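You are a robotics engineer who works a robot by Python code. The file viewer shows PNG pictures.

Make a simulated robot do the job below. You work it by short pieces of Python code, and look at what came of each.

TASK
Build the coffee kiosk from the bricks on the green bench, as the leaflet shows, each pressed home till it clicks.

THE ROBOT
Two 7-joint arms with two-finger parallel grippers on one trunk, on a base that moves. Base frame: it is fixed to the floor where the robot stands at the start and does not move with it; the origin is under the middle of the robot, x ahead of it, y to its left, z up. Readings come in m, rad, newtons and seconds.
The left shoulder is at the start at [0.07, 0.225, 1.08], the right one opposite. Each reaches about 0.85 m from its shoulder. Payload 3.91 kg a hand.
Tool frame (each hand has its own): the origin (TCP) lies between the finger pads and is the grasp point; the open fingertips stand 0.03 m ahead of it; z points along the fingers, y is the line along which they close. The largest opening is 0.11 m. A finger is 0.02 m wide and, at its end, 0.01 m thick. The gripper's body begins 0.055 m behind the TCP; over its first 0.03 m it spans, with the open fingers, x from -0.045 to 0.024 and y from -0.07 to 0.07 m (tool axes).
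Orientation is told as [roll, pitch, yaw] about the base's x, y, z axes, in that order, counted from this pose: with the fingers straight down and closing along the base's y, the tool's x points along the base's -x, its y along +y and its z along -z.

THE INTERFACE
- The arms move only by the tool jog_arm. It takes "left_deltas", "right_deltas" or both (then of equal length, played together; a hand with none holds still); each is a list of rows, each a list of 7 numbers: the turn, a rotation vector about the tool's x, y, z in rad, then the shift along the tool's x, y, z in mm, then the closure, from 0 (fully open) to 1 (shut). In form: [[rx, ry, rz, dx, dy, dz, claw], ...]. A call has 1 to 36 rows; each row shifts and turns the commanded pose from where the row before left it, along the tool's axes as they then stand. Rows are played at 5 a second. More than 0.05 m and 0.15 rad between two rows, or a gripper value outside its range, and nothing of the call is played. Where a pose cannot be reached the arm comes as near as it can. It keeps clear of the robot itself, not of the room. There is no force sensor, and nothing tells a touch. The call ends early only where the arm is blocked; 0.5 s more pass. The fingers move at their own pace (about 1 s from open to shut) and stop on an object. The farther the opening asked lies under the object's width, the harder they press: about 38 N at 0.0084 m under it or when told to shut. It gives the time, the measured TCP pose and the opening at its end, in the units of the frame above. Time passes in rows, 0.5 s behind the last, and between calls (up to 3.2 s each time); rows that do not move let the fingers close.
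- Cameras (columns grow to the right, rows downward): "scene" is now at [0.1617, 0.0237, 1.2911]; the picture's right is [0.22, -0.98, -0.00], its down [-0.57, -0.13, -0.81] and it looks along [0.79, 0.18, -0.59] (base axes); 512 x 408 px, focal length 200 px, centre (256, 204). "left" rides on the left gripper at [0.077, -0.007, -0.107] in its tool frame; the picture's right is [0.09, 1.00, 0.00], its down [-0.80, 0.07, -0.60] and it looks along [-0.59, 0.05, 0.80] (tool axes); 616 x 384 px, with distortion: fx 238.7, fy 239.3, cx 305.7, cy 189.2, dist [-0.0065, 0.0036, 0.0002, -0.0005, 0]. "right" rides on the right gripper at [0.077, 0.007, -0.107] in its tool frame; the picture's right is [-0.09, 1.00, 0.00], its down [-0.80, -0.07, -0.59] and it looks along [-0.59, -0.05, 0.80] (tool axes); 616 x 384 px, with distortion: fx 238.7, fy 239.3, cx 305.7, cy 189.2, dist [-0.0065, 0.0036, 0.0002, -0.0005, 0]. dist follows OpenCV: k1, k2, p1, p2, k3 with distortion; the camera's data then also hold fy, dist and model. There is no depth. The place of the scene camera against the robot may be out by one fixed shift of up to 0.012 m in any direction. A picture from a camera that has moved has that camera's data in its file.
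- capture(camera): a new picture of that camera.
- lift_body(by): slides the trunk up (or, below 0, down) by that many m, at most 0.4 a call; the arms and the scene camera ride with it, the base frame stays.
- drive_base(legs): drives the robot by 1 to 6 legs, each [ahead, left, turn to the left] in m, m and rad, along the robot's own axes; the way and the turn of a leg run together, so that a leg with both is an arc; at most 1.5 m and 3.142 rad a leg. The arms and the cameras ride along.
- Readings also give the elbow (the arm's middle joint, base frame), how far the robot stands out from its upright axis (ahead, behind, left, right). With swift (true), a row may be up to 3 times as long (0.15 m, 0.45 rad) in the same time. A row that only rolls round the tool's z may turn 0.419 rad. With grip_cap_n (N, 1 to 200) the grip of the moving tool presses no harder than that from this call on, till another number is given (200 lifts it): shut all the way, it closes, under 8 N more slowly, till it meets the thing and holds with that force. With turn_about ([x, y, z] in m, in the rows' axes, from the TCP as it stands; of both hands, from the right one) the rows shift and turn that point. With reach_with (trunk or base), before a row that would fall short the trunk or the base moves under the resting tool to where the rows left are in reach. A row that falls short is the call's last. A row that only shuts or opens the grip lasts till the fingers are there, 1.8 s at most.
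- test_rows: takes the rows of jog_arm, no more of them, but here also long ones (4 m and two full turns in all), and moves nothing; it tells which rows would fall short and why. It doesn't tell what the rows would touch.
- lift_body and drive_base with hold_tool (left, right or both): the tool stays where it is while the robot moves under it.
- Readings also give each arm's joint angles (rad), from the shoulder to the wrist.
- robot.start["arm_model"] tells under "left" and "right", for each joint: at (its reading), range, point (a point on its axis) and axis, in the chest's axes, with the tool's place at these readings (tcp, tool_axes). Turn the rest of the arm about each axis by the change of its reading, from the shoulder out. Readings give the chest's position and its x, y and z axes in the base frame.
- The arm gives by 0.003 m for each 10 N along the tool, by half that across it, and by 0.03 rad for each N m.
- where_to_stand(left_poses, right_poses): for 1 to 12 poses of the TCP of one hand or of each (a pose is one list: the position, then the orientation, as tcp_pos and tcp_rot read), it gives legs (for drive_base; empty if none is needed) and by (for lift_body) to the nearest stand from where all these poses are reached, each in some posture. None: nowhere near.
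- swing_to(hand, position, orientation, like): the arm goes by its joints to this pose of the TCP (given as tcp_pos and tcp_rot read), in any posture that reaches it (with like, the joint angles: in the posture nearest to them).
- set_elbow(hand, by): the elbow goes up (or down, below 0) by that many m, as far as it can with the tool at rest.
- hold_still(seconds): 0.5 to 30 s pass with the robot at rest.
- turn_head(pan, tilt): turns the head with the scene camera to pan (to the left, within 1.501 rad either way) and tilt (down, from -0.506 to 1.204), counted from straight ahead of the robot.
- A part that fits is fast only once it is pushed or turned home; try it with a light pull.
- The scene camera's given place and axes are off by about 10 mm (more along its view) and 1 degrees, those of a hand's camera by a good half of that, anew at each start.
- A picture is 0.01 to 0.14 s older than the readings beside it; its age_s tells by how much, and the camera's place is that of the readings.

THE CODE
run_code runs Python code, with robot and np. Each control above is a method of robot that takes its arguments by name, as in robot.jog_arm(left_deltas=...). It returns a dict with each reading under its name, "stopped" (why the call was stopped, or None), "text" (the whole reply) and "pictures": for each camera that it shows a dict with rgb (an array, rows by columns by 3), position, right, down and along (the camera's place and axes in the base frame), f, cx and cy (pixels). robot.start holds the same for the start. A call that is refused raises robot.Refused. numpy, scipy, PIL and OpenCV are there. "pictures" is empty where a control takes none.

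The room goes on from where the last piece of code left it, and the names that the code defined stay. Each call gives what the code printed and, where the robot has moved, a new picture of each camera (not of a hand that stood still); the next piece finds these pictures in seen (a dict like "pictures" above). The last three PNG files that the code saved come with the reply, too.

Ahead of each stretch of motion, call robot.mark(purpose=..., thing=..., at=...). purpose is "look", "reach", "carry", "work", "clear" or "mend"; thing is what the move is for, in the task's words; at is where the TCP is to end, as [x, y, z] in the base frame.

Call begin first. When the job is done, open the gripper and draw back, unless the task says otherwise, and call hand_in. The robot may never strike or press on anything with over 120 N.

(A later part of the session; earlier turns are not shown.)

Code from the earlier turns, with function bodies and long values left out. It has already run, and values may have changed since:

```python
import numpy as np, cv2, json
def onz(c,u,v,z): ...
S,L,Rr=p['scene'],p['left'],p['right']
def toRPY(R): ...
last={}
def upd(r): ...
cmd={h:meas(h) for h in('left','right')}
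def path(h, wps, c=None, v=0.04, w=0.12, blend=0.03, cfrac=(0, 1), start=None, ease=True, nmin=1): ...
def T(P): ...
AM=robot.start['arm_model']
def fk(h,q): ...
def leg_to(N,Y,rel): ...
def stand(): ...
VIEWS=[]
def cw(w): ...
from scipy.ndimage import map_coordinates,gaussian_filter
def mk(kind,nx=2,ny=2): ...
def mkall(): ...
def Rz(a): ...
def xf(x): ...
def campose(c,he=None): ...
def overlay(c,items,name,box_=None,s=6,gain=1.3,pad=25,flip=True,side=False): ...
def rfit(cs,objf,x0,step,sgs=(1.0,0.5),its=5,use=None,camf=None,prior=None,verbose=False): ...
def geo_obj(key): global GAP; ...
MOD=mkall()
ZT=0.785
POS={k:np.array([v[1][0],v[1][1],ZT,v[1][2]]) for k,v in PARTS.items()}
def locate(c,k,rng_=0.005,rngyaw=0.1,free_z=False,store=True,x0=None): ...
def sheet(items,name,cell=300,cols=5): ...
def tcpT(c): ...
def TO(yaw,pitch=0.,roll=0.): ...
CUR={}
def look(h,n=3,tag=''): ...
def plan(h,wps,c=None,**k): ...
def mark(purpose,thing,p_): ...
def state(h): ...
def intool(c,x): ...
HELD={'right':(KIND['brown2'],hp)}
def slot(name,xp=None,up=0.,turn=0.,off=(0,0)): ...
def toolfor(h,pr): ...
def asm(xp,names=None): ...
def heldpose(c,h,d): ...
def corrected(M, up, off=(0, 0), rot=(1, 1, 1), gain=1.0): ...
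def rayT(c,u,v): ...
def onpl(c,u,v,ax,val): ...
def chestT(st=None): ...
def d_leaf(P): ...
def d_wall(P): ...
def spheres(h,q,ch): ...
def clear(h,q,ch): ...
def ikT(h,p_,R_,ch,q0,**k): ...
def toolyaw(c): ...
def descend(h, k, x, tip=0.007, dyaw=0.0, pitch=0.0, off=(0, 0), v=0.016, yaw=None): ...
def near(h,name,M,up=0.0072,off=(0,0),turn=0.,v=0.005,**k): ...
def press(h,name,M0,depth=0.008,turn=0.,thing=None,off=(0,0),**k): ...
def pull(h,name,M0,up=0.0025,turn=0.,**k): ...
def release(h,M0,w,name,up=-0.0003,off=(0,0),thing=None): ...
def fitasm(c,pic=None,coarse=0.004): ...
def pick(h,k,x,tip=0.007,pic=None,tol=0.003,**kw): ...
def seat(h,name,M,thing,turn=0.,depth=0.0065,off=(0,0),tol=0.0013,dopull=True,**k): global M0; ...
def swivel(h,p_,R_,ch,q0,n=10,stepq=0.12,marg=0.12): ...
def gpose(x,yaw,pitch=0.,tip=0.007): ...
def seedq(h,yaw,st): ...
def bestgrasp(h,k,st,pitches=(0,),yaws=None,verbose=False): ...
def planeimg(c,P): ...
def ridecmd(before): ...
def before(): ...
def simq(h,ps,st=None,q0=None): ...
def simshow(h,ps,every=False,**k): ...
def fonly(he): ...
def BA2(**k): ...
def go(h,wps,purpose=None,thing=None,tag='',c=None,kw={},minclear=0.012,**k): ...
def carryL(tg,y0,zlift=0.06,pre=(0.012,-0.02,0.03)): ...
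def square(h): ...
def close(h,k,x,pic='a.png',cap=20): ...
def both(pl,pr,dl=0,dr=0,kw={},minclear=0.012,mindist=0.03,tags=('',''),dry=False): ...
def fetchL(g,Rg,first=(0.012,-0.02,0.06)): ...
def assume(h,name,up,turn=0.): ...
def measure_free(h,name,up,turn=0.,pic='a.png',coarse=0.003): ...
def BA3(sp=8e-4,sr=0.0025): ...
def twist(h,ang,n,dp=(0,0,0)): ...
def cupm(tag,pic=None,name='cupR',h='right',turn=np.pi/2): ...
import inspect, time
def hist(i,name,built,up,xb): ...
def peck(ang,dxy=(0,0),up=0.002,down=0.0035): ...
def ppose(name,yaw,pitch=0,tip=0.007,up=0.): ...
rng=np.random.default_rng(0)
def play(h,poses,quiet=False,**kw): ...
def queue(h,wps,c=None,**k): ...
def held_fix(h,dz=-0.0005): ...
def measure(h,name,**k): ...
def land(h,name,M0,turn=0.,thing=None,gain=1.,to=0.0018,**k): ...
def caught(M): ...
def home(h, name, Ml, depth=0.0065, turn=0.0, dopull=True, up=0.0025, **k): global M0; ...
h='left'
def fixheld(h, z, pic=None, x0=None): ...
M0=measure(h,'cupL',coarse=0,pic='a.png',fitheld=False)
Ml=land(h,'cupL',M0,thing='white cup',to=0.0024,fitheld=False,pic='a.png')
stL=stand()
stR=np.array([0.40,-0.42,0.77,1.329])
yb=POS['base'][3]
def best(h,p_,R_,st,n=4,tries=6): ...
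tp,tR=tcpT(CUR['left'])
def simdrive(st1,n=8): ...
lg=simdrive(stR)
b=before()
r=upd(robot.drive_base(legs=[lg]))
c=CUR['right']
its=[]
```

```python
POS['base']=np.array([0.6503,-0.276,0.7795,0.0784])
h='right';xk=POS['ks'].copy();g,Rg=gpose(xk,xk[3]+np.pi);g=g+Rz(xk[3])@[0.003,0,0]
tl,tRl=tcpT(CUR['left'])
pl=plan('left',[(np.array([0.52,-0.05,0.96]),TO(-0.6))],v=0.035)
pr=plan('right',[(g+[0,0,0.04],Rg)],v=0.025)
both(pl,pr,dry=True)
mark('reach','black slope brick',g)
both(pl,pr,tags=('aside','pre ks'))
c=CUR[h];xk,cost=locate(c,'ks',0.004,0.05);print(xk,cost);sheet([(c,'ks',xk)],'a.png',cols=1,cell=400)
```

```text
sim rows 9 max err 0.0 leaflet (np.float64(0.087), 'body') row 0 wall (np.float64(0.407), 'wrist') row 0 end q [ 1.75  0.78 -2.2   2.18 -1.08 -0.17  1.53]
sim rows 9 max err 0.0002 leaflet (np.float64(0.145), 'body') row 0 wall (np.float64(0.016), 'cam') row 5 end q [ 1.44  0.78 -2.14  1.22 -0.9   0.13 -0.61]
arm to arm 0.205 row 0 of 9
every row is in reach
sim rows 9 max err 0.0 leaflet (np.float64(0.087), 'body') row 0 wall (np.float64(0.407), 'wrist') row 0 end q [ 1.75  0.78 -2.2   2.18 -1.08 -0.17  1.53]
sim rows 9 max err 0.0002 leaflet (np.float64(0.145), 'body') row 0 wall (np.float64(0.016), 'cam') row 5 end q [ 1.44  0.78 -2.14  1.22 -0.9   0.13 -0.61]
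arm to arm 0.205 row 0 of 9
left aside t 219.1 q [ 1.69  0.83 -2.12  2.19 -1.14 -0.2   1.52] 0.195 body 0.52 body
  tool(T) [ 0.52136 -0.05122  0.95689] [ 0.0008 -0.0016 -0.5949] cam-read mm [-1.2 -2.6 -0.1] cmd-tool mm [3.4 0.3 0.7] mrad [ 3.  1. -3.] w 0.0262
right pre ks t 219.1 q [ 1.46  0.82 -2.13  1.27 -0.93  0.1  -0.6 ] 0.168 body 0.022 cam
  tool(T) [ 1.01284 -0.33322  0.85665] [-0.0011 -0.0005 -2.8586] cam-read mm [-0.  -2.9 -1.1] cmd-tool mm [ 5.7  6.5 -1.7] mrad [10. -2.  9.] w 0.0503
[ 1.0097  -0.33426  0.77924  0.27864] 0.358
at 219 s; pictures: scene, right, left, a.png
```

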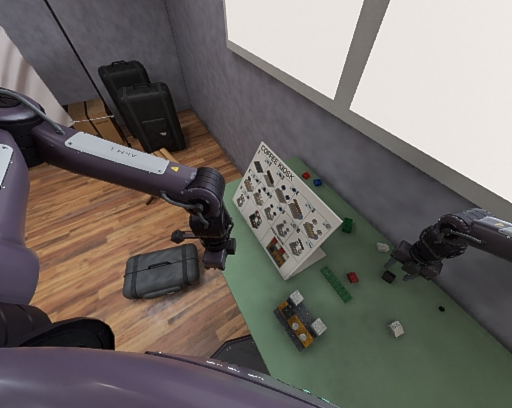

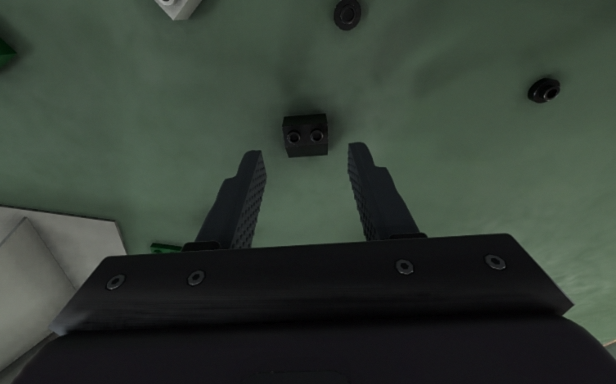

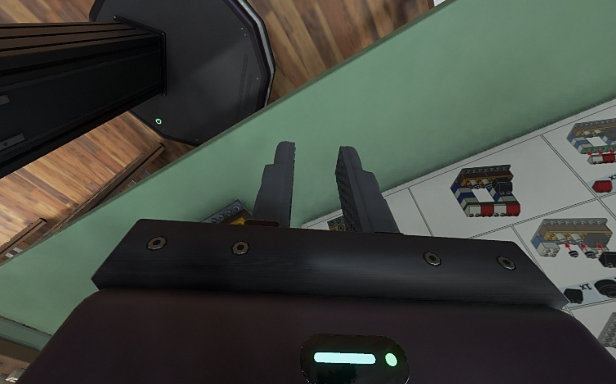

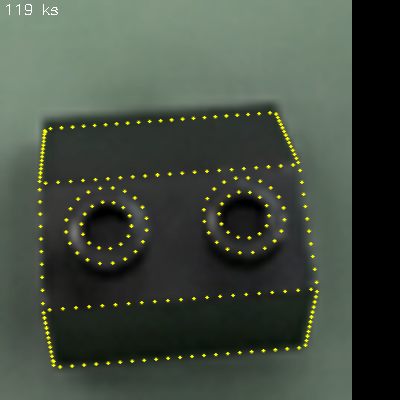

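```python
for k in ('lid1','lid2'):
    x_,co=locate(c,k,0.005,0.0);print(k,x_,co,POS[k])
xf_,co=locate(c,'ks',0.002,0.0,free_z=True,store=False,x0=xk);print(xf_,co)
x1=pick(h,'ks',xk,dyaw=np.pi,off=(-0.002,0),pic='a.png')
print(rfit.A.shape)
```

```text
lid1 [ 1.08979 -0.34251  0.77924  0.     ] 0.173 [ 1.08989 -0.3421   0.77924  0.     ]
lid2 [ 1.07578 -0.48864  0.77924  0.     ] 0.261 [ 1.07616 -0.48798  0.77924  0.     ]
[ 1.00951 -0.33429  0.77875  0.27719] 0.356
ks down: part from fingertips fwd,left,up mm [ 1.8 -0.1 -6.7] yaw err 0.001 cost 0.367 cmd-tool [ 4.7  5.5 -0.8]
ks closed: w 0.0309 t 222.1 in tool mm [-2.1 -0.1 36.6] rot [-0.    -0.009  3.14 ] cost 0.348
(4, 4)
at 222 s; pictures: scene, right, a.png
```

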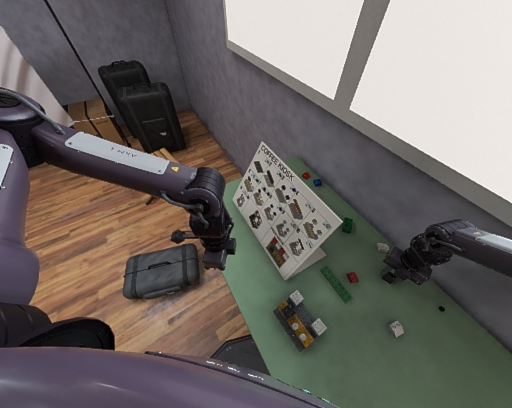

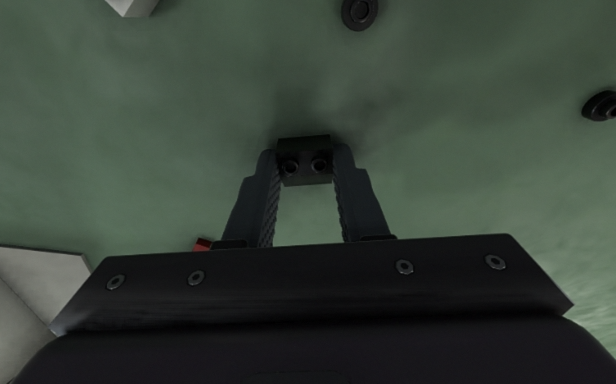

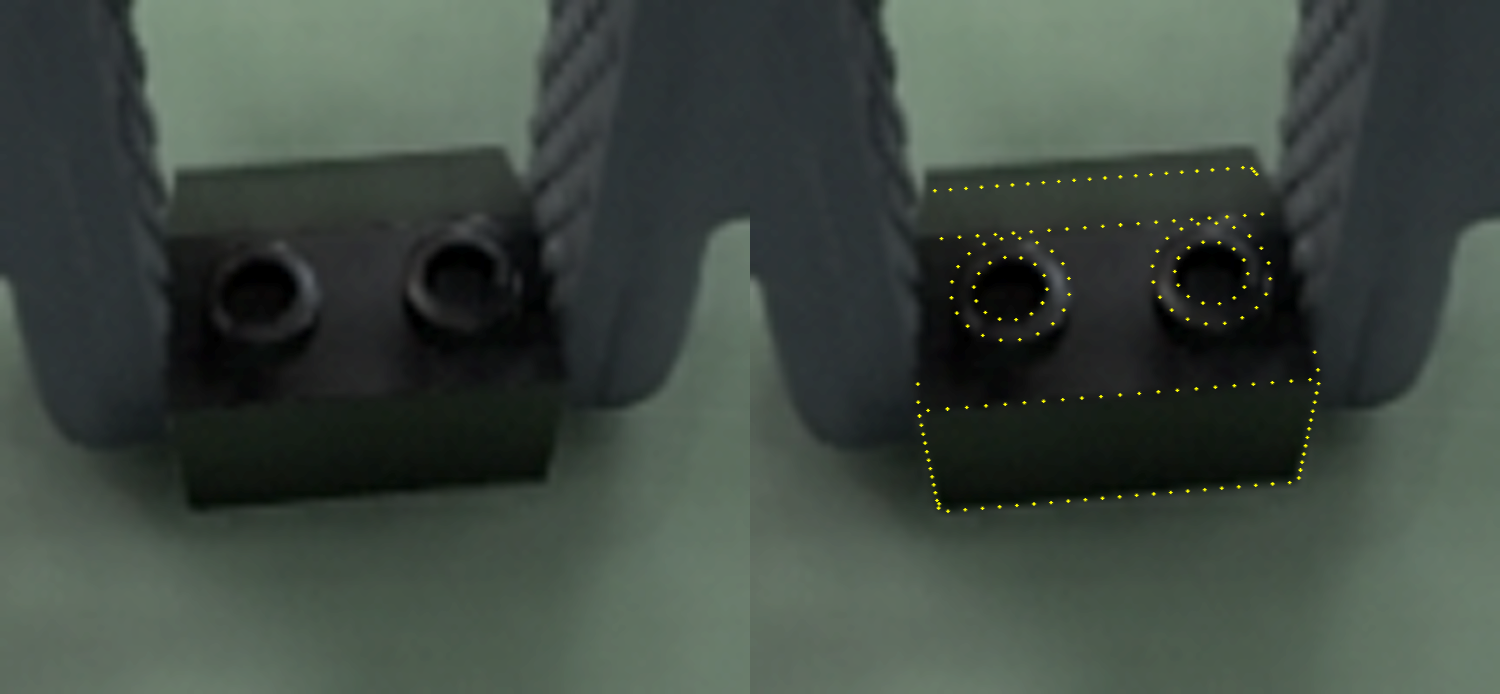

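```python
src=inspect.getsource(mk).replace('lip=0.0034','lip=LIP');exec(src,globals())
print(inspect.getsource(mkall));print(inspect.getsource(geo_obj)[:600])
old=MOD['slope']
for LIP in (0.0034,0.005,0.0058,0.0064,0.007):
    MOD['slope']={**old,**mk('slope')}
    o=[]
    for v,k in ((CUR['right'],'ks'),(VIEWS[61],'ws1'),(VIEWS[117],'rs1')):
        x,co=locate(v,k,0.002,0.01,free_z=True,store=False);o.append((k,co,round((tcpT(v)[0][2]-x[2])*1000,2)))
    print(LIP,o)
```

```text
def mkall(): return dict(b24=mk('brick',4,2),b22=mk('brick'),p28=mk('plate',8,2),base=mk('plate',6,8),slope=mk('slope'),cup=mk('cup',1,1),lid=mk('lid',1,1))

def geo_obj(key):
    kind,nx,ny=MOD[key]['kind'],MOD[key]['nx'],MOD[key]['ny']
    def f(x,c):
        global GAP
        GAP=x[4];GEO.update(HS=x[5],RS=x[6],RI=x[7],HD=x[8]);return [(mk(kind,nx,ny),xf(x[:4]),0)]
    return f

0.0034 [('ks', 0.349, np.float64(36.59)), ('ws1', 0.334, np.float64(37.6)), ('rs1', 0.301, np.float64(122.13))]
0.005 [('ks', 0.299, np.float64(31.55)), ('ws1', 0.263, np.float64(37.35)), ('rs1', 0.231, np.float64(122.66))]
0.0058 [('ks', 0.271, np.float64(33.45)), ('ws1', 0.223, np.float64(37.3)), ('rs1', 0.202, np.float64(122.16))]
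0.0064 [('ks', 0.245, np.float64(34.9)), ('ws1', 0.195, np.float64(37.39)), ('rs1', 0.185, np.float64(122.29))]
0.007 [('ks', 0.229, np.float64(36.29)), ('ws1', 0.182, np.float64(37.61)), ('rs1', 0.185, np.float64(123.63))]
at 222 s; pictures: none, as the robot has not moved
```

```python
for LIP in (0.007,0.0074,0.0078,0.0084):
    MOD['slope']={**old,**mk('slope')}
    o=[]
    for v,k in ((CUR['right'],'ks'),(VIEWS[61],'ws1'),(VIEWS[117],'rs1'),(VIEWS[61],'ks')):
        x,co=locate(v,k,0.002,0.01,free_z=True,store=False);o.append((k,co,round(float(tcpT(v)[0][2]-x[2])*1000,2)))
    print(LIP,o)
```

```text
0.007 [('ks', 0.229, 36.29), ('ws1', 0.182, 37.61), ('rs1', 0.185, 123.63), ('ks', 0.11, 39.55)]
0.0074 [('ks', 0.229, 37.3), ('ws1', 0.193, 37.8), ('rs1', 0.189, 123.47), ('ks', 0.169, 36.59)]
0.0078 [('ks', 0.237, 38.29), ('ws1', 0.212, 37.87), ('rs1', 0.198, 123.38), ('ks', 0.195, 36.61)]
0.0084 [('ks', 0.252, 39.83), ('ws1', 0.242, 37.87), ('rs1', 0.21, 124.08), ('ks', 0.21, 35.15)]
at 222 s; pictures: none, as the robot has not moved
```

```python
LIP=0.0071;MOD['slope']={**old,**mk('slope')}
c=CUR[h];x1,co=locate(c,'ks',0.002,0.01,free_z=True,store=False);HELD[h]=('slope',intool(c,x1));square(h);print(HELD[h][1][0]*1000,co)
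def armgap():
    ch=chestT();A,ra,_=spheres('left',np.array(last['left_joint angles']),ch);return A,ra
def gap_to(h,ps):
    o='left' if h=='right' else 'right';ch=chestT();A,ra,_=spheres(o,np.array(last[o+'_joint angles']),ch);d=[]
    for a in simq(h,ps):
        B,rb,_=spheres(h,a[0],ch);d.append((np.linalg.norm(A[:,None]-B[None],axis=2)-ra[:,None]-rb[None]).min())
    print('arm to arm',round(min(d),3));return min(d)
tp,tR=tcpT(c);tg=toolfor(h,slot('ks',up=0.022));print(tg[0],toRPY(tg[1]))
wp=[(tp+[-0.004,0,0.05],tR),(np.array([0.93,-0.335,0.915]),tR),(np.array([0.72,-0.30,0.925]),tg[1]),(tg[0]+[0.008,-0.006,0.022],tg[1]),tg]
assert gap_to(h,plan(h,wp,blend=0.03,v=0.04))>0.03
c=go(h,wp,'carry','black slope brick','hover ks',kw=dict(grip_cap_n=200),blend=0.03,v=0.04)
M=measure(h,'ks',coarse=0.006,pic='a.png')
```

```text
[-1.98556 -0.04344 36.5066 ] 0.229
[ 0.63382 -0.24524  0.88921] [ 0.       0.00011 -3.06319]
arm to arm 0.078
sim rows 14 max err 0.0002 leaflet (np.float64(0.068), 'body') row 7 wall (np.float64(0.019), 'cam') row 0 end q [ 1.36  0.33 -2.    1.95 -1.17 -0.38  0.69]
hover ks rows 14 t 225.9 q [ 1.35  0.32 -1.98  1.96 -1.2  -0.38  0.71] clear 0.08 cam 0.218 upper
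  tool(T) [ 0.63621 -0.24115  0.89011] [-0.0006 -0.0014 -3.0654] cam-read mm [-0.6 -3.  -0.3] cmd-tool mm [ 3.8  2.8 -1.2] mrad [15. -1.  7.] w 0.0304
ks err mm [ 1.16  7.69 21.65] mrad [ 1. -3. -5.] cost 0.346 | plate [ 0.6521 -0.2797  0.7805  0.0812  0.0001  0.0011] | held [-2.   0.  36.7] d [-0.1  0.1  0.2 -0.5  0.2  3. ]
at 226 s; pictures: scene, right, a.png
```

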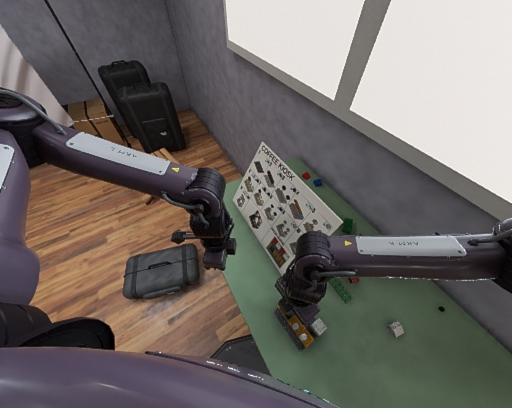

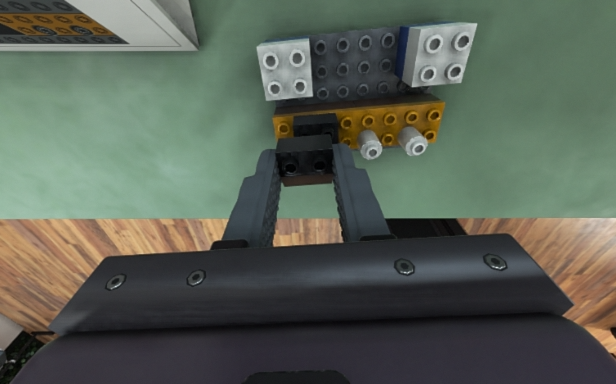

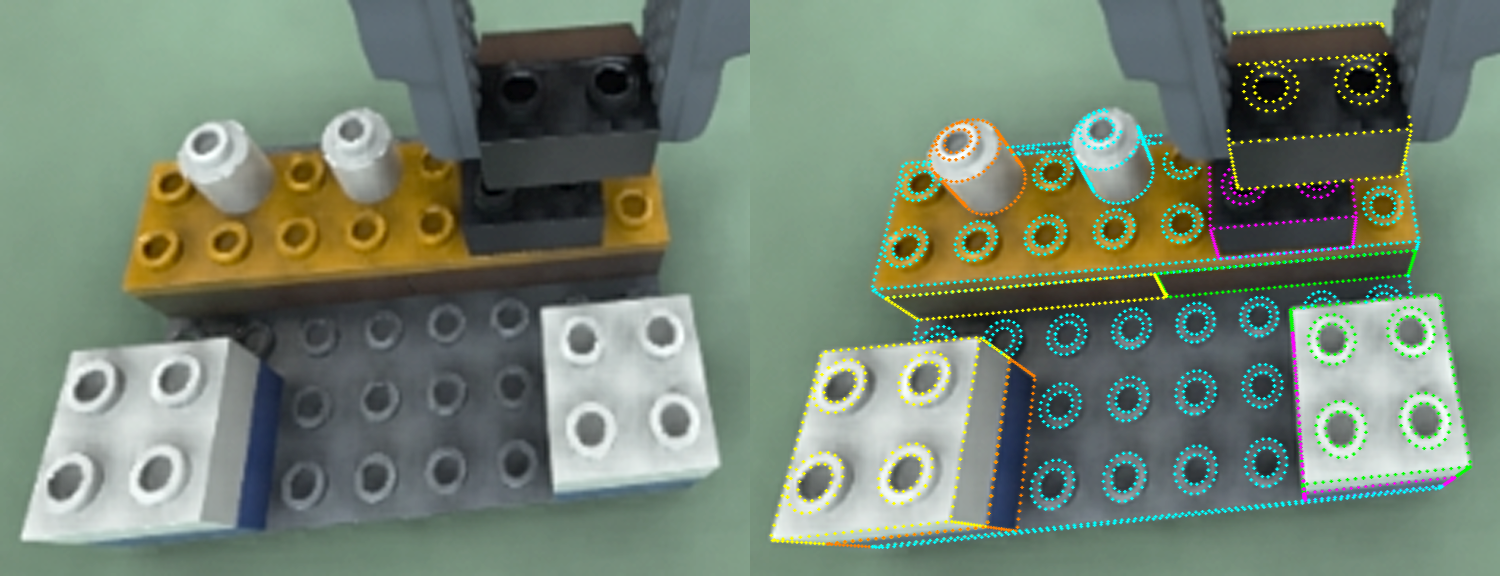

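```python
def put(h,name,M,thing,turn=0.,depth=0.006,to=0.002,up=0.0038,**k):
    global Mn,Ml
    Mn=near(h,name,M,up=0.0072,turn=turn,pic=None,**k)
    if np.linalg.norm(Mn['e'][:2])>0.0025 or abs(Mn['er'][2])>0.025 or Mn['e'][2]<0.005: raise RuntimeError('not aligned')
    Ml=land(h,name,Mn,turn=turn,thing=thing,to=to,pic='a.png',**k)
    if not caught(Ml): raise RuntimeError('not caught')
    return home(h,name,Ml,depth=depth,turn=turn,up=up,**k)
M=put(h,'ks',M,'black slope brick')
```

```text
ks err mm [-0.86 -1.35  7.26] mrad [ 1. -5. -4.] cost 0.338 | plate [ 0.6512 -0.2787  0.7797  0.0808  0.0017  0.0024] | held [-2.1  0.1 36.7] d [-0.   0.   0.  -0.6  0.2  2. ]
ks err mm [-0.77  0.23  1.82] mrad [-0. -6.  2.] cost 0.341 | plate [ 0.65   -0.2794  0.7804  0.0827  0.0007  0.0002] | held [-2.2  0.  36.9] d [-0.1 -0.   0.2 -0.3  0.1  1.7]
Traceback (most recent call last):
  File "code130", line 8, in <module>
    M=put(h,'ks',M,'black slope brick')
  File "code130", line 6, in put
    if not caught(Ml): raise RuntimeError('not caught')
                       ^^^^^^^^^^^^^^^^^^^^^^^^^^^^^^^^
RuntimeError: not caught
at 228 s; pictures: scene, right, a.png
```

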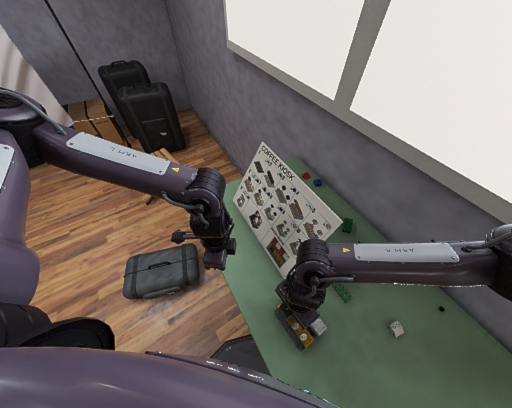

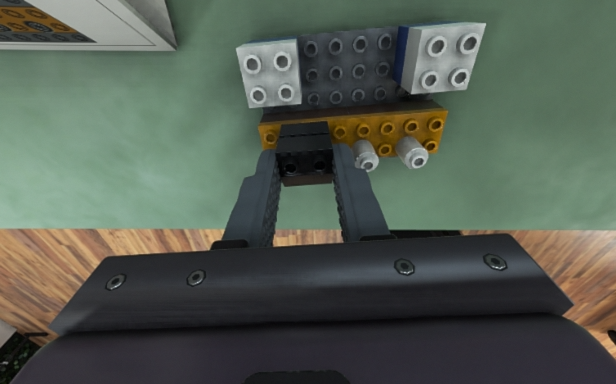

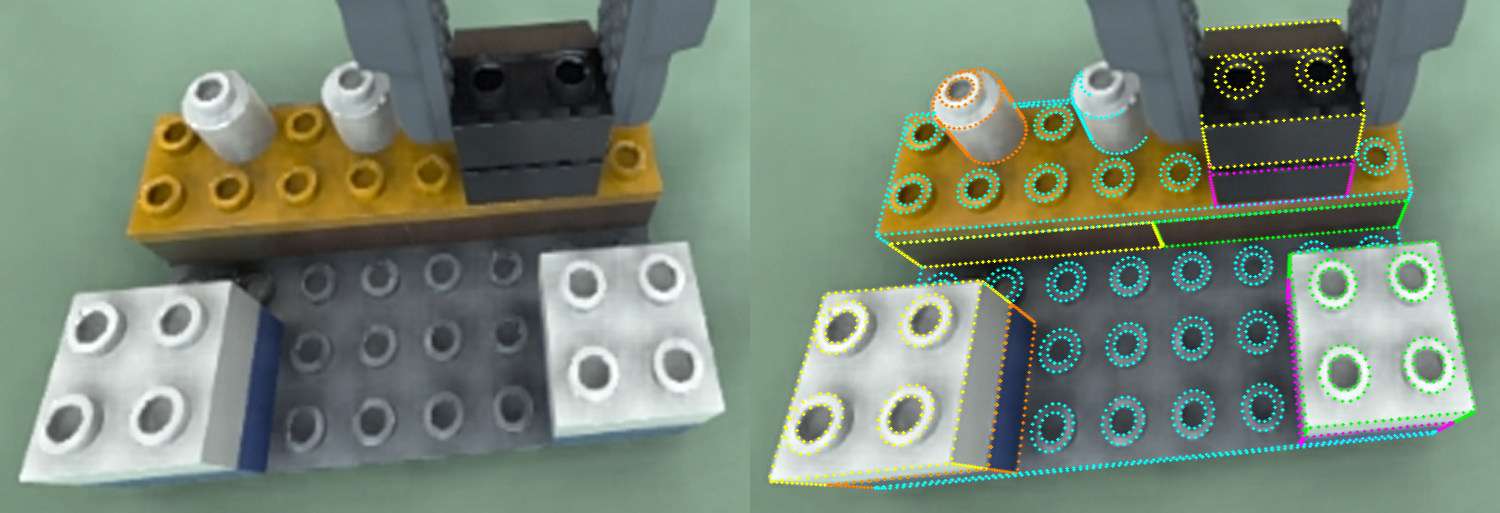

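```python
def along(M,z):
    c=CUR[M['h']];d=M['Rp'].T@(M['ph'][0]-campose(c)[0]);d/=d[2];return M['e']+d*(z-M['e'][2]),z-M['e'][2]
def caught(M):
    e,s=along(M,0.0031);print('  as if on the lead-in: off',(e[:2]*1000).round(2),'shift',round(s*1000,2));return np.linalg.norm(e[:2])<0.0004 and -0.0007<s<0.0016
def home(h,name,Ml,depth=0.0065,turn=0.,dopull=True,up=0.0025,**k):
    # from a light landing: straight down, then a light pull
    global M0
    to=Ml.get('to',0.0018)+(0.0031-Ml['e'][2]);M0=dict(Ml);M0['e']=np.array([0,0,to]);M0['er']=np.zeros(3)
    r=play(h,path(h,[corrected(M0,-depth)],v=0.003,ease=False),quiet=True);look(h,tag='press '+name);M=measure(h,name,turn=turn,coarse=0.002,pic='a.png',**k)
    e,s=along(M,0.);print('  dropped mm',round((Ml['e'][2]-M['e'][2])*1000,2),'off',(e[:2]*1000).round(2))
    if Ml['e'][2]-M['e'][2]<0.002 or np.linalg.norm(e[:2])>0.0007: raise RuntimeError('not home')
    if dopull: M=pull(h,name,M0,up=up,turn=turn,pic='b.png',ptilt=0.01,**k)
    return M
if caught(Ml): M=home(h,'ks',Ml,depth=0.0055,up=0.0035)
```

```text
as if on the lead-in: off [-0.06  0.19] shift 0.83
ks err mm [-0.83  0.26 -1.46] mrad [-1. -9.  3.] cost 0.347 | plate [ 0.6525 -0.2779  0.7785  0.0839  0.0015  0.0008] | held [-2.2  0.  36.9] d [-0.   0.   0.  -0.4  0.1  1.2]
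  dropped mm 3.28 off [-0.01  0.21]
ks err mm [-0.77  0.28 -1.39] mrad [ -2. -10.   3.] cost 0.338 | plate [ 0.6504 -0.2773  0.7832  0.0826  0.0018  0.0044] | held [-2.1  0.  36.8] d [ 0.1 -0.  -0.1 -0.2  0.   0.9]
  hand rose mm 4.3 4.7
at 230 s; pictures: scene, a.png, b.png
```

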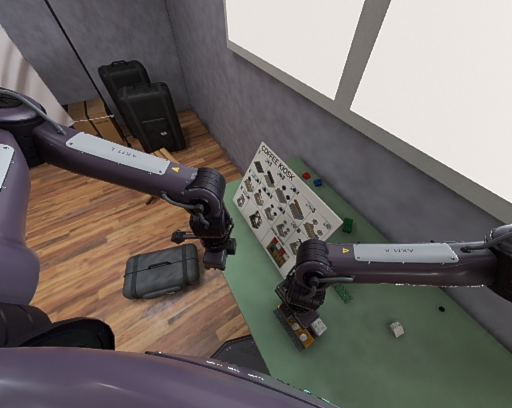

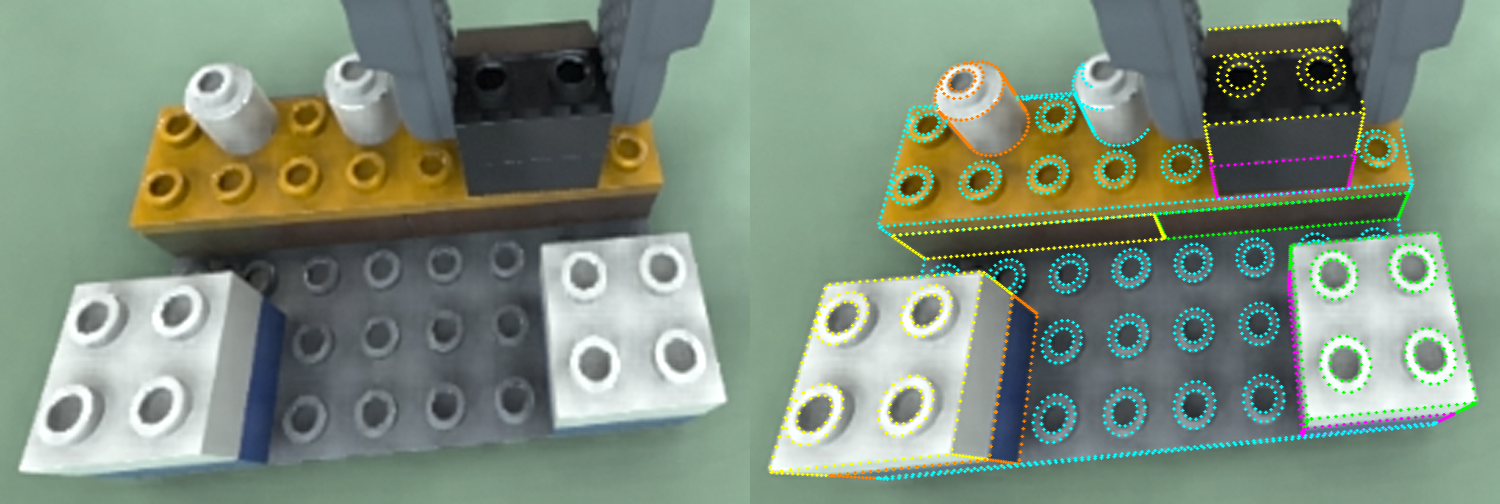

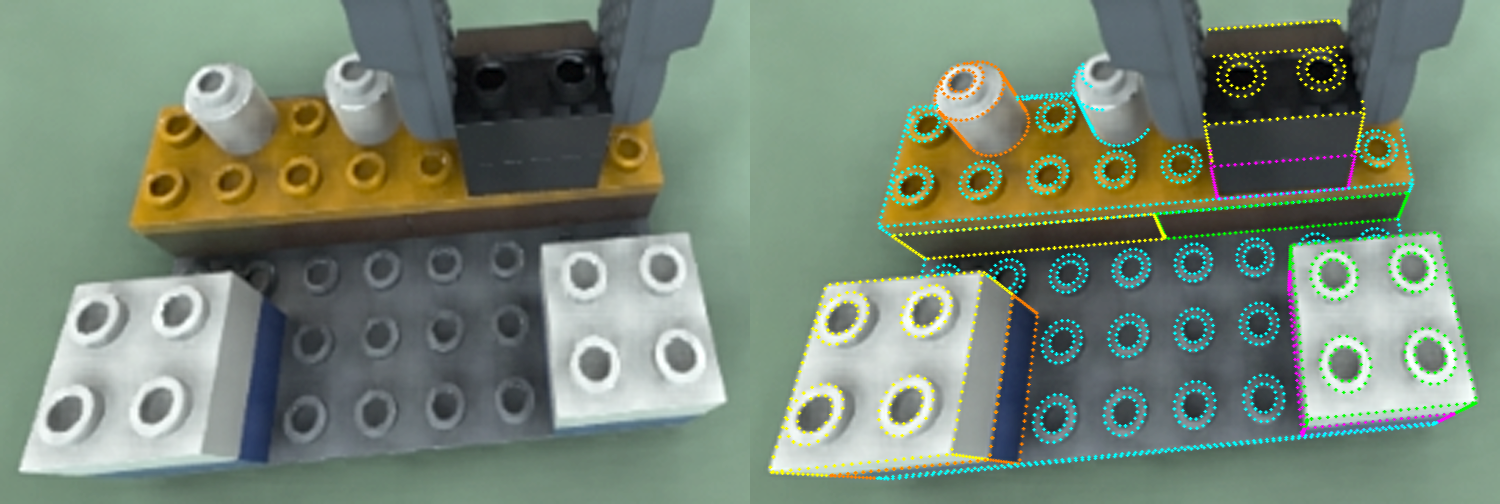

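```python
release(h,M0,0.039,'ks',thing='black slope brick')
tp,tR=tcpT(CUR[h]);g,Rg=gpose(POS['lid2'],0.15,-0.1,0.001)
wp=[(tp+[0,0,0.035],tR),(tp+[0.03,-0.06,0.055],TO(2.75)),(np.array([0.84,-0.42,0.915]),TO(1.6)),(np.array([1.0,-0.48,0.88]),TO(0.45,-0.07)),(g-Rg[:,2]*0.035,Rg)]
assert gap_to(h,plan(h,wp,blend=0.025,v=0.035,w=0.14))>0.03
c=go(h,wp,'reach','black lid','pre lid2',c=cw(0.03),cfrac=(0.3,1),blend=0.025,v=0.035,w=0.14)
xk,cost=locate(c,'lid2',0.006,0.0);print(xk,cost);x_,co=locate(c,'lid2',0.002,0.0,free_z=True,store=False,x0=xk);print(x_,co);sheet([(c,'lid2',xk),(c,'lid2',x_)],'a.png',cols=2,cell=400)
```

```text
released ks w 0.0396 t 231.5
arm to arm 0.083
sim rows 25 max err 0.0 leaflet (np.float64(0.077), 'cam') row 0 wall (np.float64(0.016), 'wrist') row 24 end q [ 1.28  1.17 -1.98  1.23 -0.81  0.04  2.3 ]
pre lid2 rows 25 t 237.6 q [ 1.23  1.21 -1.88  1.28 -0.86 -0.01  2.28] clear 0.328 body 0.02 wrist
  tool(T) [ 1.07206 -0.49197  0.84914] [ 0.0072 -0.1023  0.148 ] cam-read mm [ 1.9  0.5 -0.5] cmd-tool mm [ 2.8  5.3 -4.2] mrad [7. 1. 7.] w 0.0305
[ 1.07746 -0.48706  0.77924  0.     ] 0.157
[ 1.07935 -0.4868   0.77635  0.     ] 0.126
at 238 s; pictures: scene, right, a.png
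```

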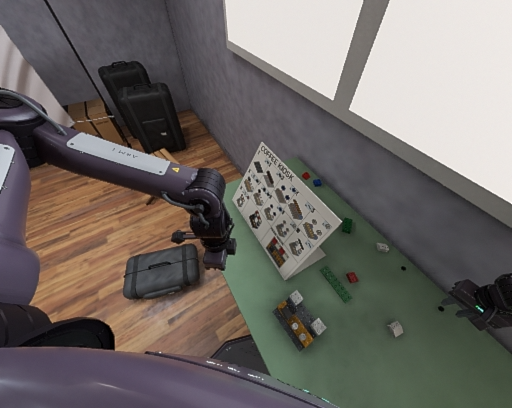

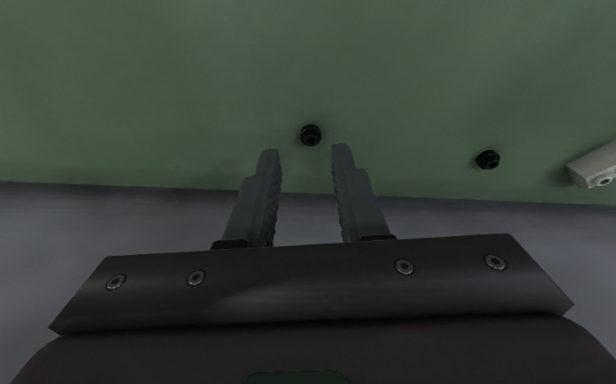

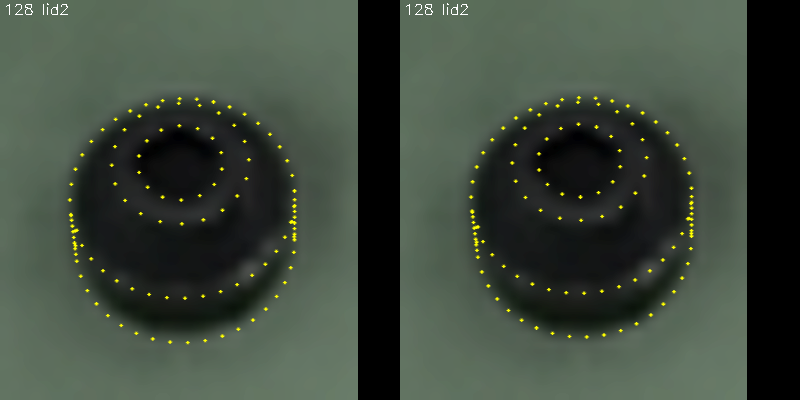

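```python
def onz_fit(c,k,z):
    x=POS[k].copy();x[2]=z;x1,co=locate(c,k,0.005,0.0,store=False,x0=x);return x1,co
v=[a for a in VIEWS if a['tag']=='closed ks'][0];tp,tR=tcpT(v);zb=tp[2]-0.0354
a,b=onz_fit(v,'lid1',zb),onz_fit(v,'lid2',zb);BL=np.linalg.norm(a[0][:2]-b[0][:2]);print('baseline',BL,a,b,zb)
v=[a for a in VIEWS if a['tag']=='pre ks'][0];x_,co=locate(v,'ks',0.002,0.01,free_z=True,store=False);zb=x_[2]+0.0011
a,b=onz_fit(v,'lid1',zb),onz_fit(v,'lid2',zb);print('baseline',np.linalg.norm(a[0][:2]-b[0][:2]),a,b,zb)
c=CUR[h];a,b=onz_fit(c,'lid1',ZT),onz_fit(c,'lid2',ZT);print('now',np.linalg.norm(a[0][:2]-b[0][:2]),a,b)
g_=c['rgb'].astype(float);gr=g_[...,1]-g_[...,0]
for u in (40,100,160,305,440,520,600):
    col=gaussian_filter(gr[170:215,u-3:u+4].mean(1),0.8);vv_=170+np.argmin(np.gradient(col));print(u,vv_,onpl(c,u,vv_,2,ZT).round(4))
```

```text
baseline 0.14768951121375656 (array([ 1.08974, -0.34252,  0.77946,  0.     ]), 0.201) (array([ 1.07585, -0.48956,  0.77946,  0.     ]), 0.254) 0.779457685489295
baseline 0.14731146752229535 (array([ 1.08979, -0.34262,  0.77869,  0.     ]), 0.174) (array([ 1.07574, -0.48926,  0.77869,  0.     ]), 0.26) 0.7786876354992637
now 0.14819308987291718 (array([ 1.09217, -0.3396 ,  0.77924,  0.     ]), 0.194) (array([ 1.07746, -0.48706,  0.77924,  0.     ]), 0.157)
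40 182 [ 1.138  -0.7188  0.7792]
100 185 [ 1.1391 -0.6693  0.7792]
160 187 [ 1.1389 -0.6176  0.7792]
305 193 [ 1.14   -0.4869  0.7792]
440 198 [ 1.1403 -0.3565  0.7792]
520 201 [ 1.1405 -0.2747  0.7792]
600 204 [ 1.1407 -0.19    0.7792]
at 238 s; pictures: none, as the robot has not moved
```

```python
def lidfix(c,k,k2,base=0.1475):
    z=ZT
    for i in range(2):
        a,b=onz_fit(c,k,z),onz_fit(c,k2,z);d=np.linalg.norm(a[0][:2]-b[0][:2]);zc=campose(c)[0][2];z=zc-(zc-z)*base/d
    a=onz_fit(c,k,z);print(k,a[0].round(4),a[1],b[1],'in tool',(intool(c,a[0])[0]*1000).round(2));return a[0]
xk=lidfix(c,'lid2','lid1')
Rg=TO(0.15,-0.1);g=xk[:3]+[0,0,0.0022]-Rg[:,2]*0.0303
r=play(h,plan(h,[(g-Rg[:,2]*0.018,Rg),(g,Rg)],v=0.014,blend=0.006),quiet=True);c=look(h,tag='down lid2');state(h)
x1=lidfix(c,'lid2','lid1');tp,tR=tcpT(c);print('lid from fingertip',((x1[:3]-tp-tR[:,2]*0.0303)*1000).round(1));sheet([(c,'lid2',x1)],'a.png',cols=1,cell=400)
```

```text
lid2 [ 1.0769 -0.4871  0.7801  0.    ] 0.161 0.203 in tool [ 1.61  3.56 69.28]
  tool(T) [ 1.07243 -0.48764  0.81058] [ 0.     -0.1     0.1476] cam-read mm [ 1.4 -0.3 -0.7] cmd-tool mm [ 4.3  5.3 -2.3] mrad [7. 1. 9.] w 0.0305
lid2 [ 1.0769 -0.4872  0.7785  0.    ] 0.31 0.247 in tool [-1.3  -0.23 32.36]
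lid from fingertip [ 1.5 -0.  -1.9]
at 239 s; pictures: scene, right, a.png
```

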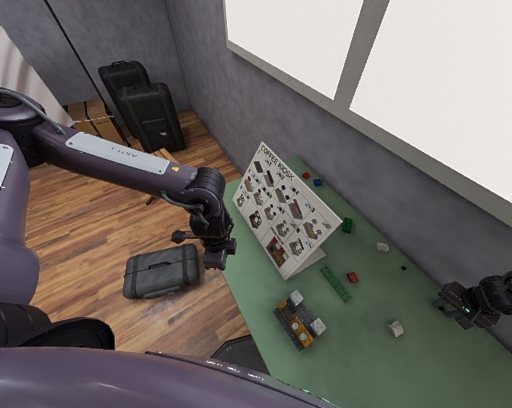

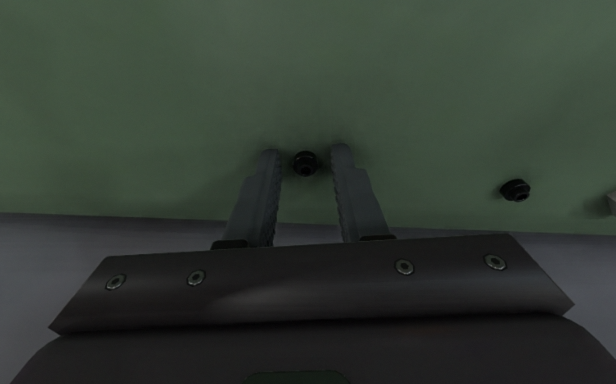

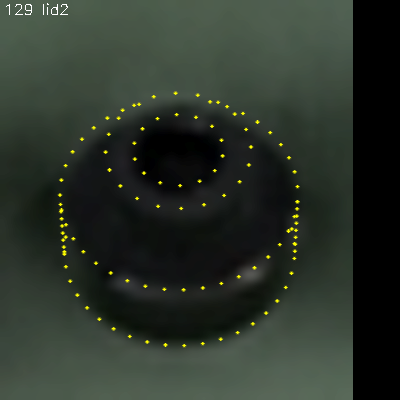

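```python
r=play(h,[(*cmd[h],1.0)],quiet=True,grip_cap_n=20);c=look(h,tag='closed lid2');print(c['w'],last['time'])
x2=lidfix(c,'lid2','lid1');HELD[h]=('lid',intool(c,x2));square(h)
overlay(c,[(MOD['lid'],xf(x2))],'a.png',side=True,gain=2.5)
print(toRPY(tcpT(c)[1]))
```

```text
0.0152 240.7
lid2 [ 1.078  -0.4868  0.7811  0.    ] 0.272 0.242 in tool [-1.03  0.02 31.94]
[-0.00498 -0.10184  0.14691]
at 241 s; pictures: scene, right, a.png
```

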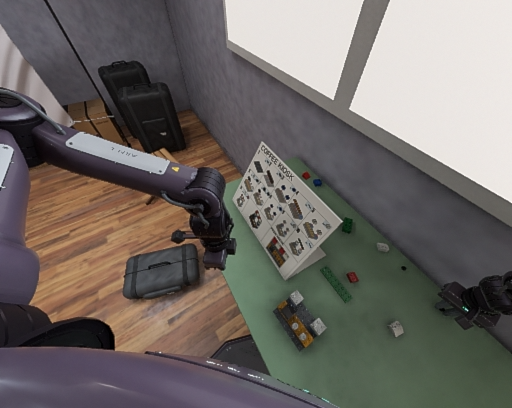

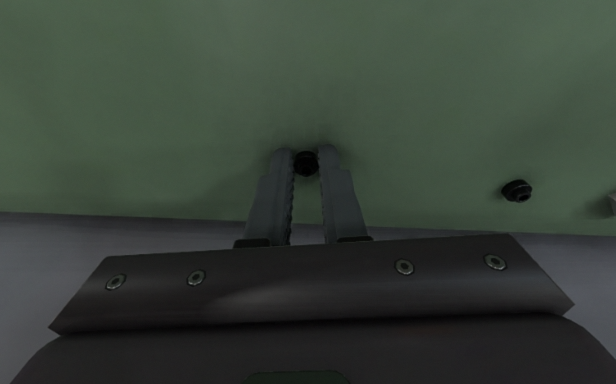

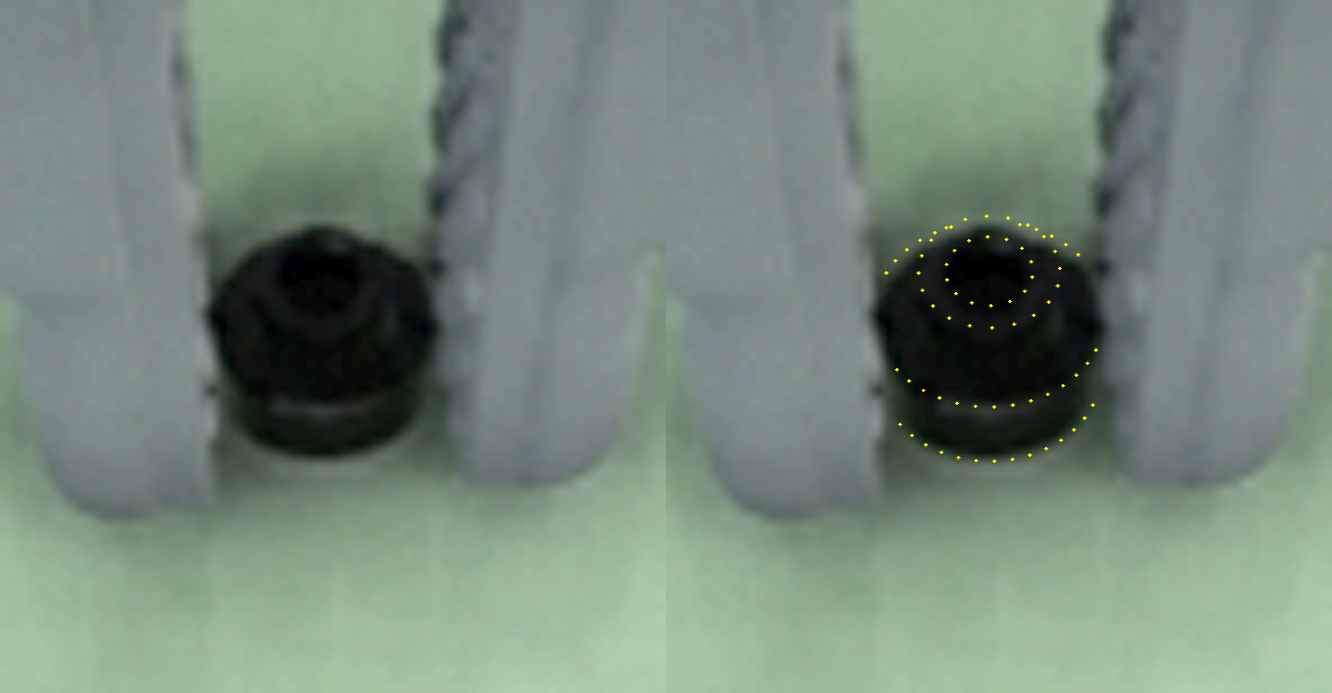

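```python
def roundtarget(h,name,yaw,up):
    hp,hR=HELD[h][1];zl=hR[:,2];pt=np.arctan2(zl[0],-zl[2]);best_=None
    for s_ in (1,-1):
        R_=TO(yaw,s_*pt);t=(R_@zl)[2]
        if best_ is None or t>best_[0]: best_=(t,R_)
    R_=best_[1];return slot(name,up=up)[0]-R_@hp,R_
HELD[h]=('lid',(np.array([-0.00114,0.0,0.0321]),HELD[h][1][1]))
tp,tR=tcpT(CUR[h]);tg=roundtarget(h,'lidL',1.65,0.02);print(tg[0],toRPY(tg[1]))
wp=[(tp-tR[:,2]*0.035+[-0.003,0,0],tR),(np.array([1.0,-0.47,0.885]),TO(0.35,-0.1)),(np.array([0.70,-0.35,0.92]),tg[1]),(tg[0]+[0.005,-0.012,0.022],tg[1]),tg]
assert gap_to(h,plan(h,wp,blend=0.025,v=0.04,w=0.14))>0.03
c=go(h,wp,'carry','black lid','hover lidL',kw=dict(grip_cap_n=200),blend=0.025,v=0.04,w=0.14)
M=measure(h,'lidL',coarse=0.006,pic='a.png',fitheld=False)
overlay(c,[(MOD['lid'],heldpose(c,h,np.zeros(6)))],'b.png',side=True,gain=1.6)
```

```text
[ 0.62964 -0.29226  0.88155] [-0.      -0.10184  1.65   ]
arm to arm 0.129
sim rows 17 max err 0.0002 leaflet (np.float64(0.105), 'body') row 16 wall (np.float64(0.019), 'wrist') row 0 end q [ 1.2   0.54 -1.97  2.12 -1.1  -0.63  2.13]
hover lidL rows 17 t 245.3 q [ 1.19  0.54 -1.96  2.13 -1.12 -0.64  2.16] clear 0.112 body 0.195 upper
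  tool(T) [ 0.6277  -0.28843  0.87665] [ 0.0036 -0.1044  1.648 ] cam-read mm [-2.7 -0.4 -0.8] cmd-tool mm [4.9 1.2 0.4] mrad [10. -0. 12.] w 0.0146
lidL err mm [-0.35  3.48 14.63] mrad [0. 5. 0.] cost 0.376 | plate [ 0.6512 -0.2773  0.779   0.0812  0.0023 -0.001 ] | held [-1.1  0.  32.1] d [0. 0. 0. 0. 0. 0.]
at 245 s; pictures: scene, right, a.png, b.png
```

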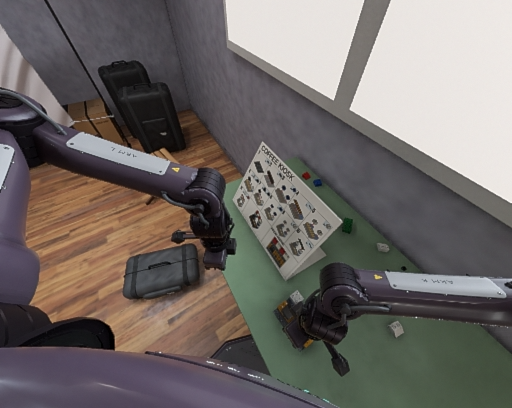

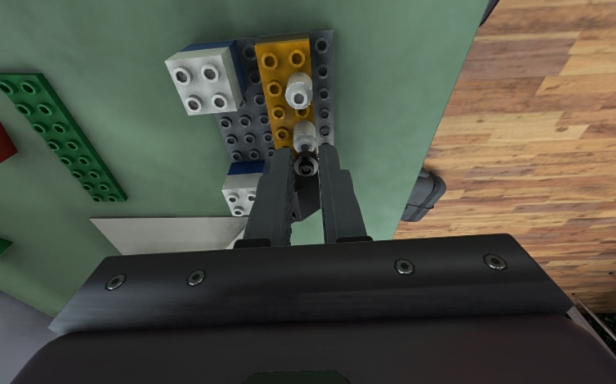

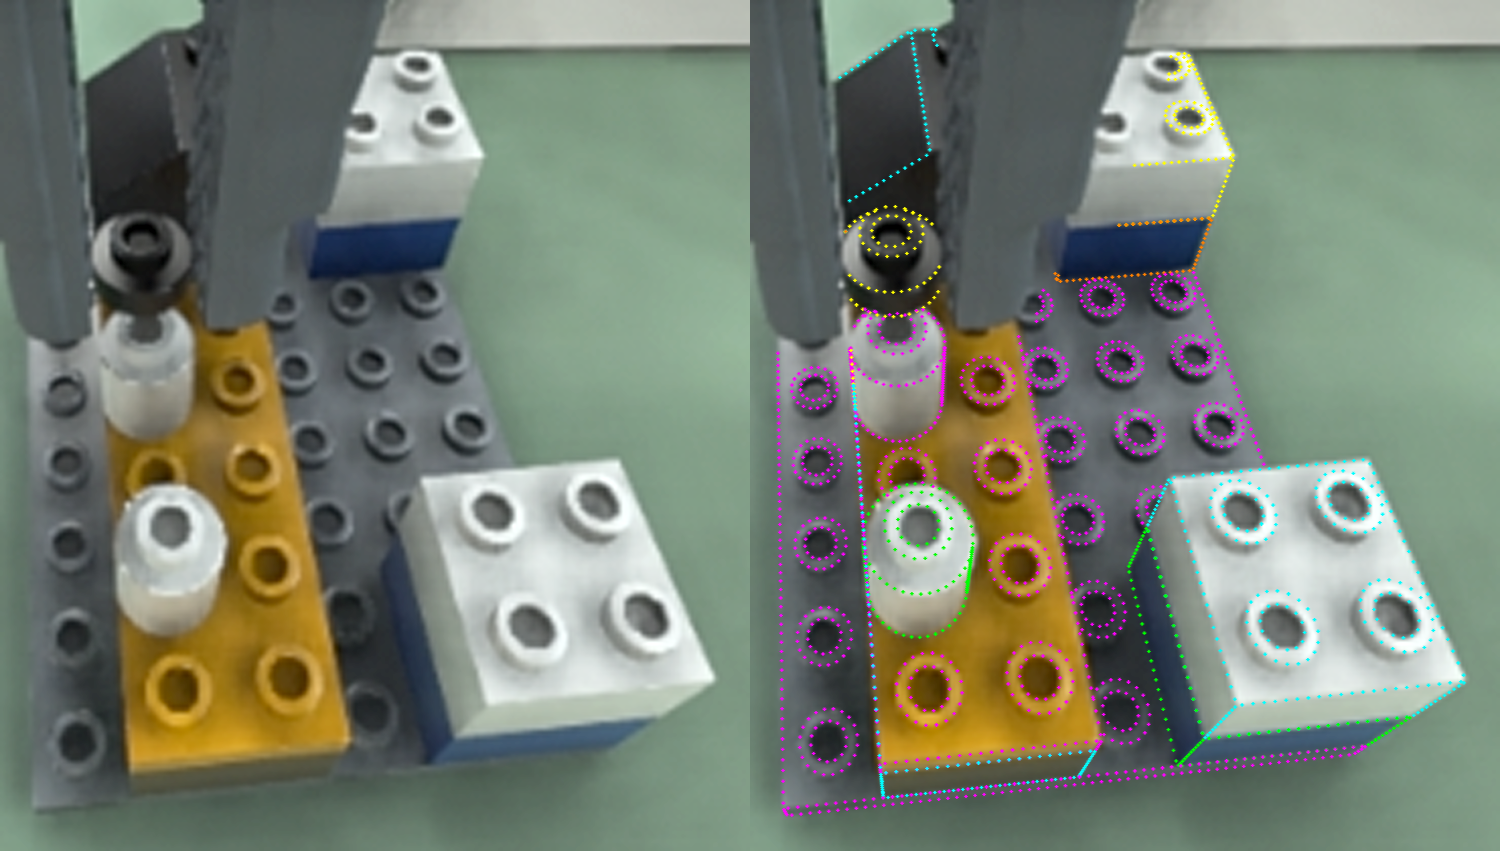

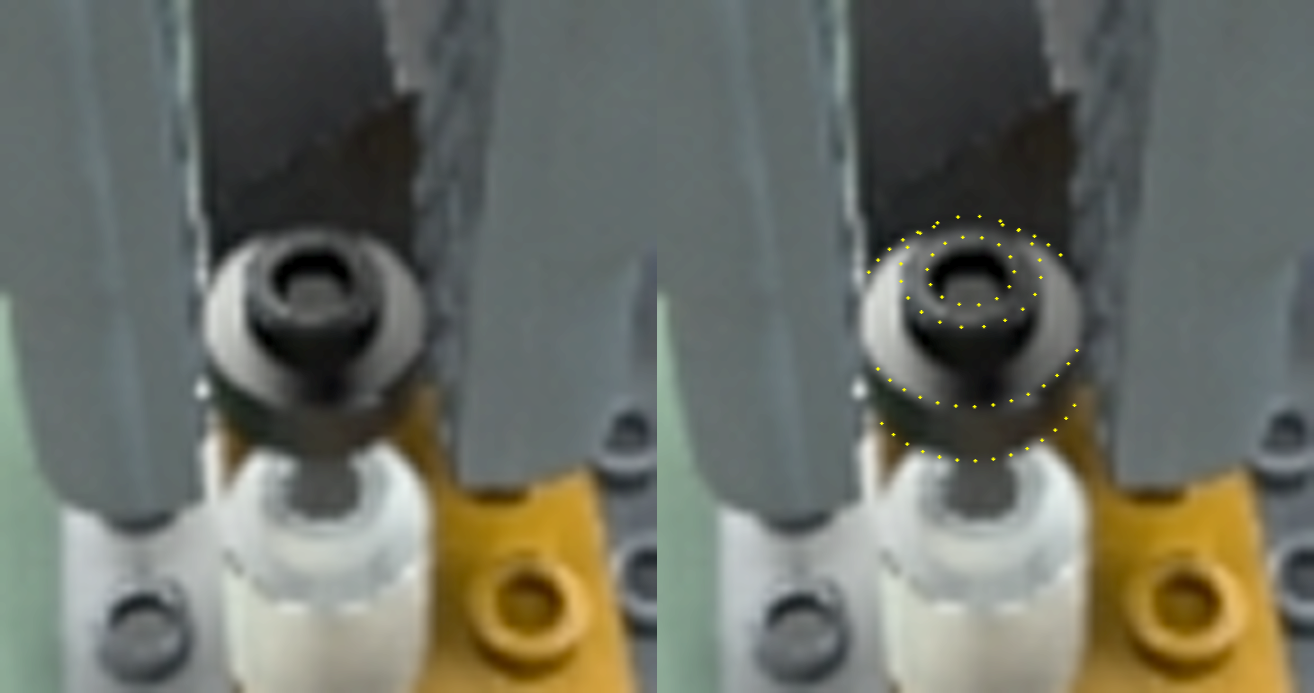

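```python
HELD[h]=('lid',(np.array([-0.00094,0.0,0.0321]),HELD[h][1][1]))
M=measure(h,'lidL',coarse=0,pic=None,fitheld=False)
Mn=near(h,'lidL',M,up=0.0072,pic=None,fitheld=False,v=0.003)
if np.linalg.norm(Mn['e'][:2])<0.002 and Mn['e'][2]>0.005:
    Ml=land(h,'lidL',Mn,thing='black lid',to=0.0022,pic='a.png',fitheld=False);print(caught(Ml));state(h)
```

```text
lidL err mm [-0.35  3.28 14.61] mrad [0. 5. 0.] cost 0.375 | plate [ 0.6512 -0.2773  0.7791  0.0812  0.0023 -0.001 ] | held [-0.9  0.  32.1] d [0. 0. 0. 0. 0. 0.]
lidL err mm [0.01 0.81 8.94] mrad [-2.  6.  0.] cost 0.359 | plate [ 0.6507 -0.277   0.7783  0.084   0.0003  0.0003] | held [-0.9  0.  32.1] d [0. 0. 0. 0. 0. 0.]
lidL err mm [-0.06  0.35  3.06] mrad [ 6. -1.  0.] cost 0.378 | plate [ 0.6513 -0.2791  0.7792  0.0874  0.0017  0.0001] | held [-0.9  0.  32.1] d [0. 0. 0. 0. 0. 0.]
  as if on the lead-in: off [-0.06  0.32] shift 0.04
True
  tool(T) [ 0.62834 -0.29338  0.86524] [-0.0013 -0.1095  1.6503] cam-read mm [ 0.3 -0.6 -0.9] cmd-tool mm [ 4.8  2.1 -2.4] mrad [ 5.  0. 10.] w 0.0146
at 248 s; pictures: scene, right, a.png
```

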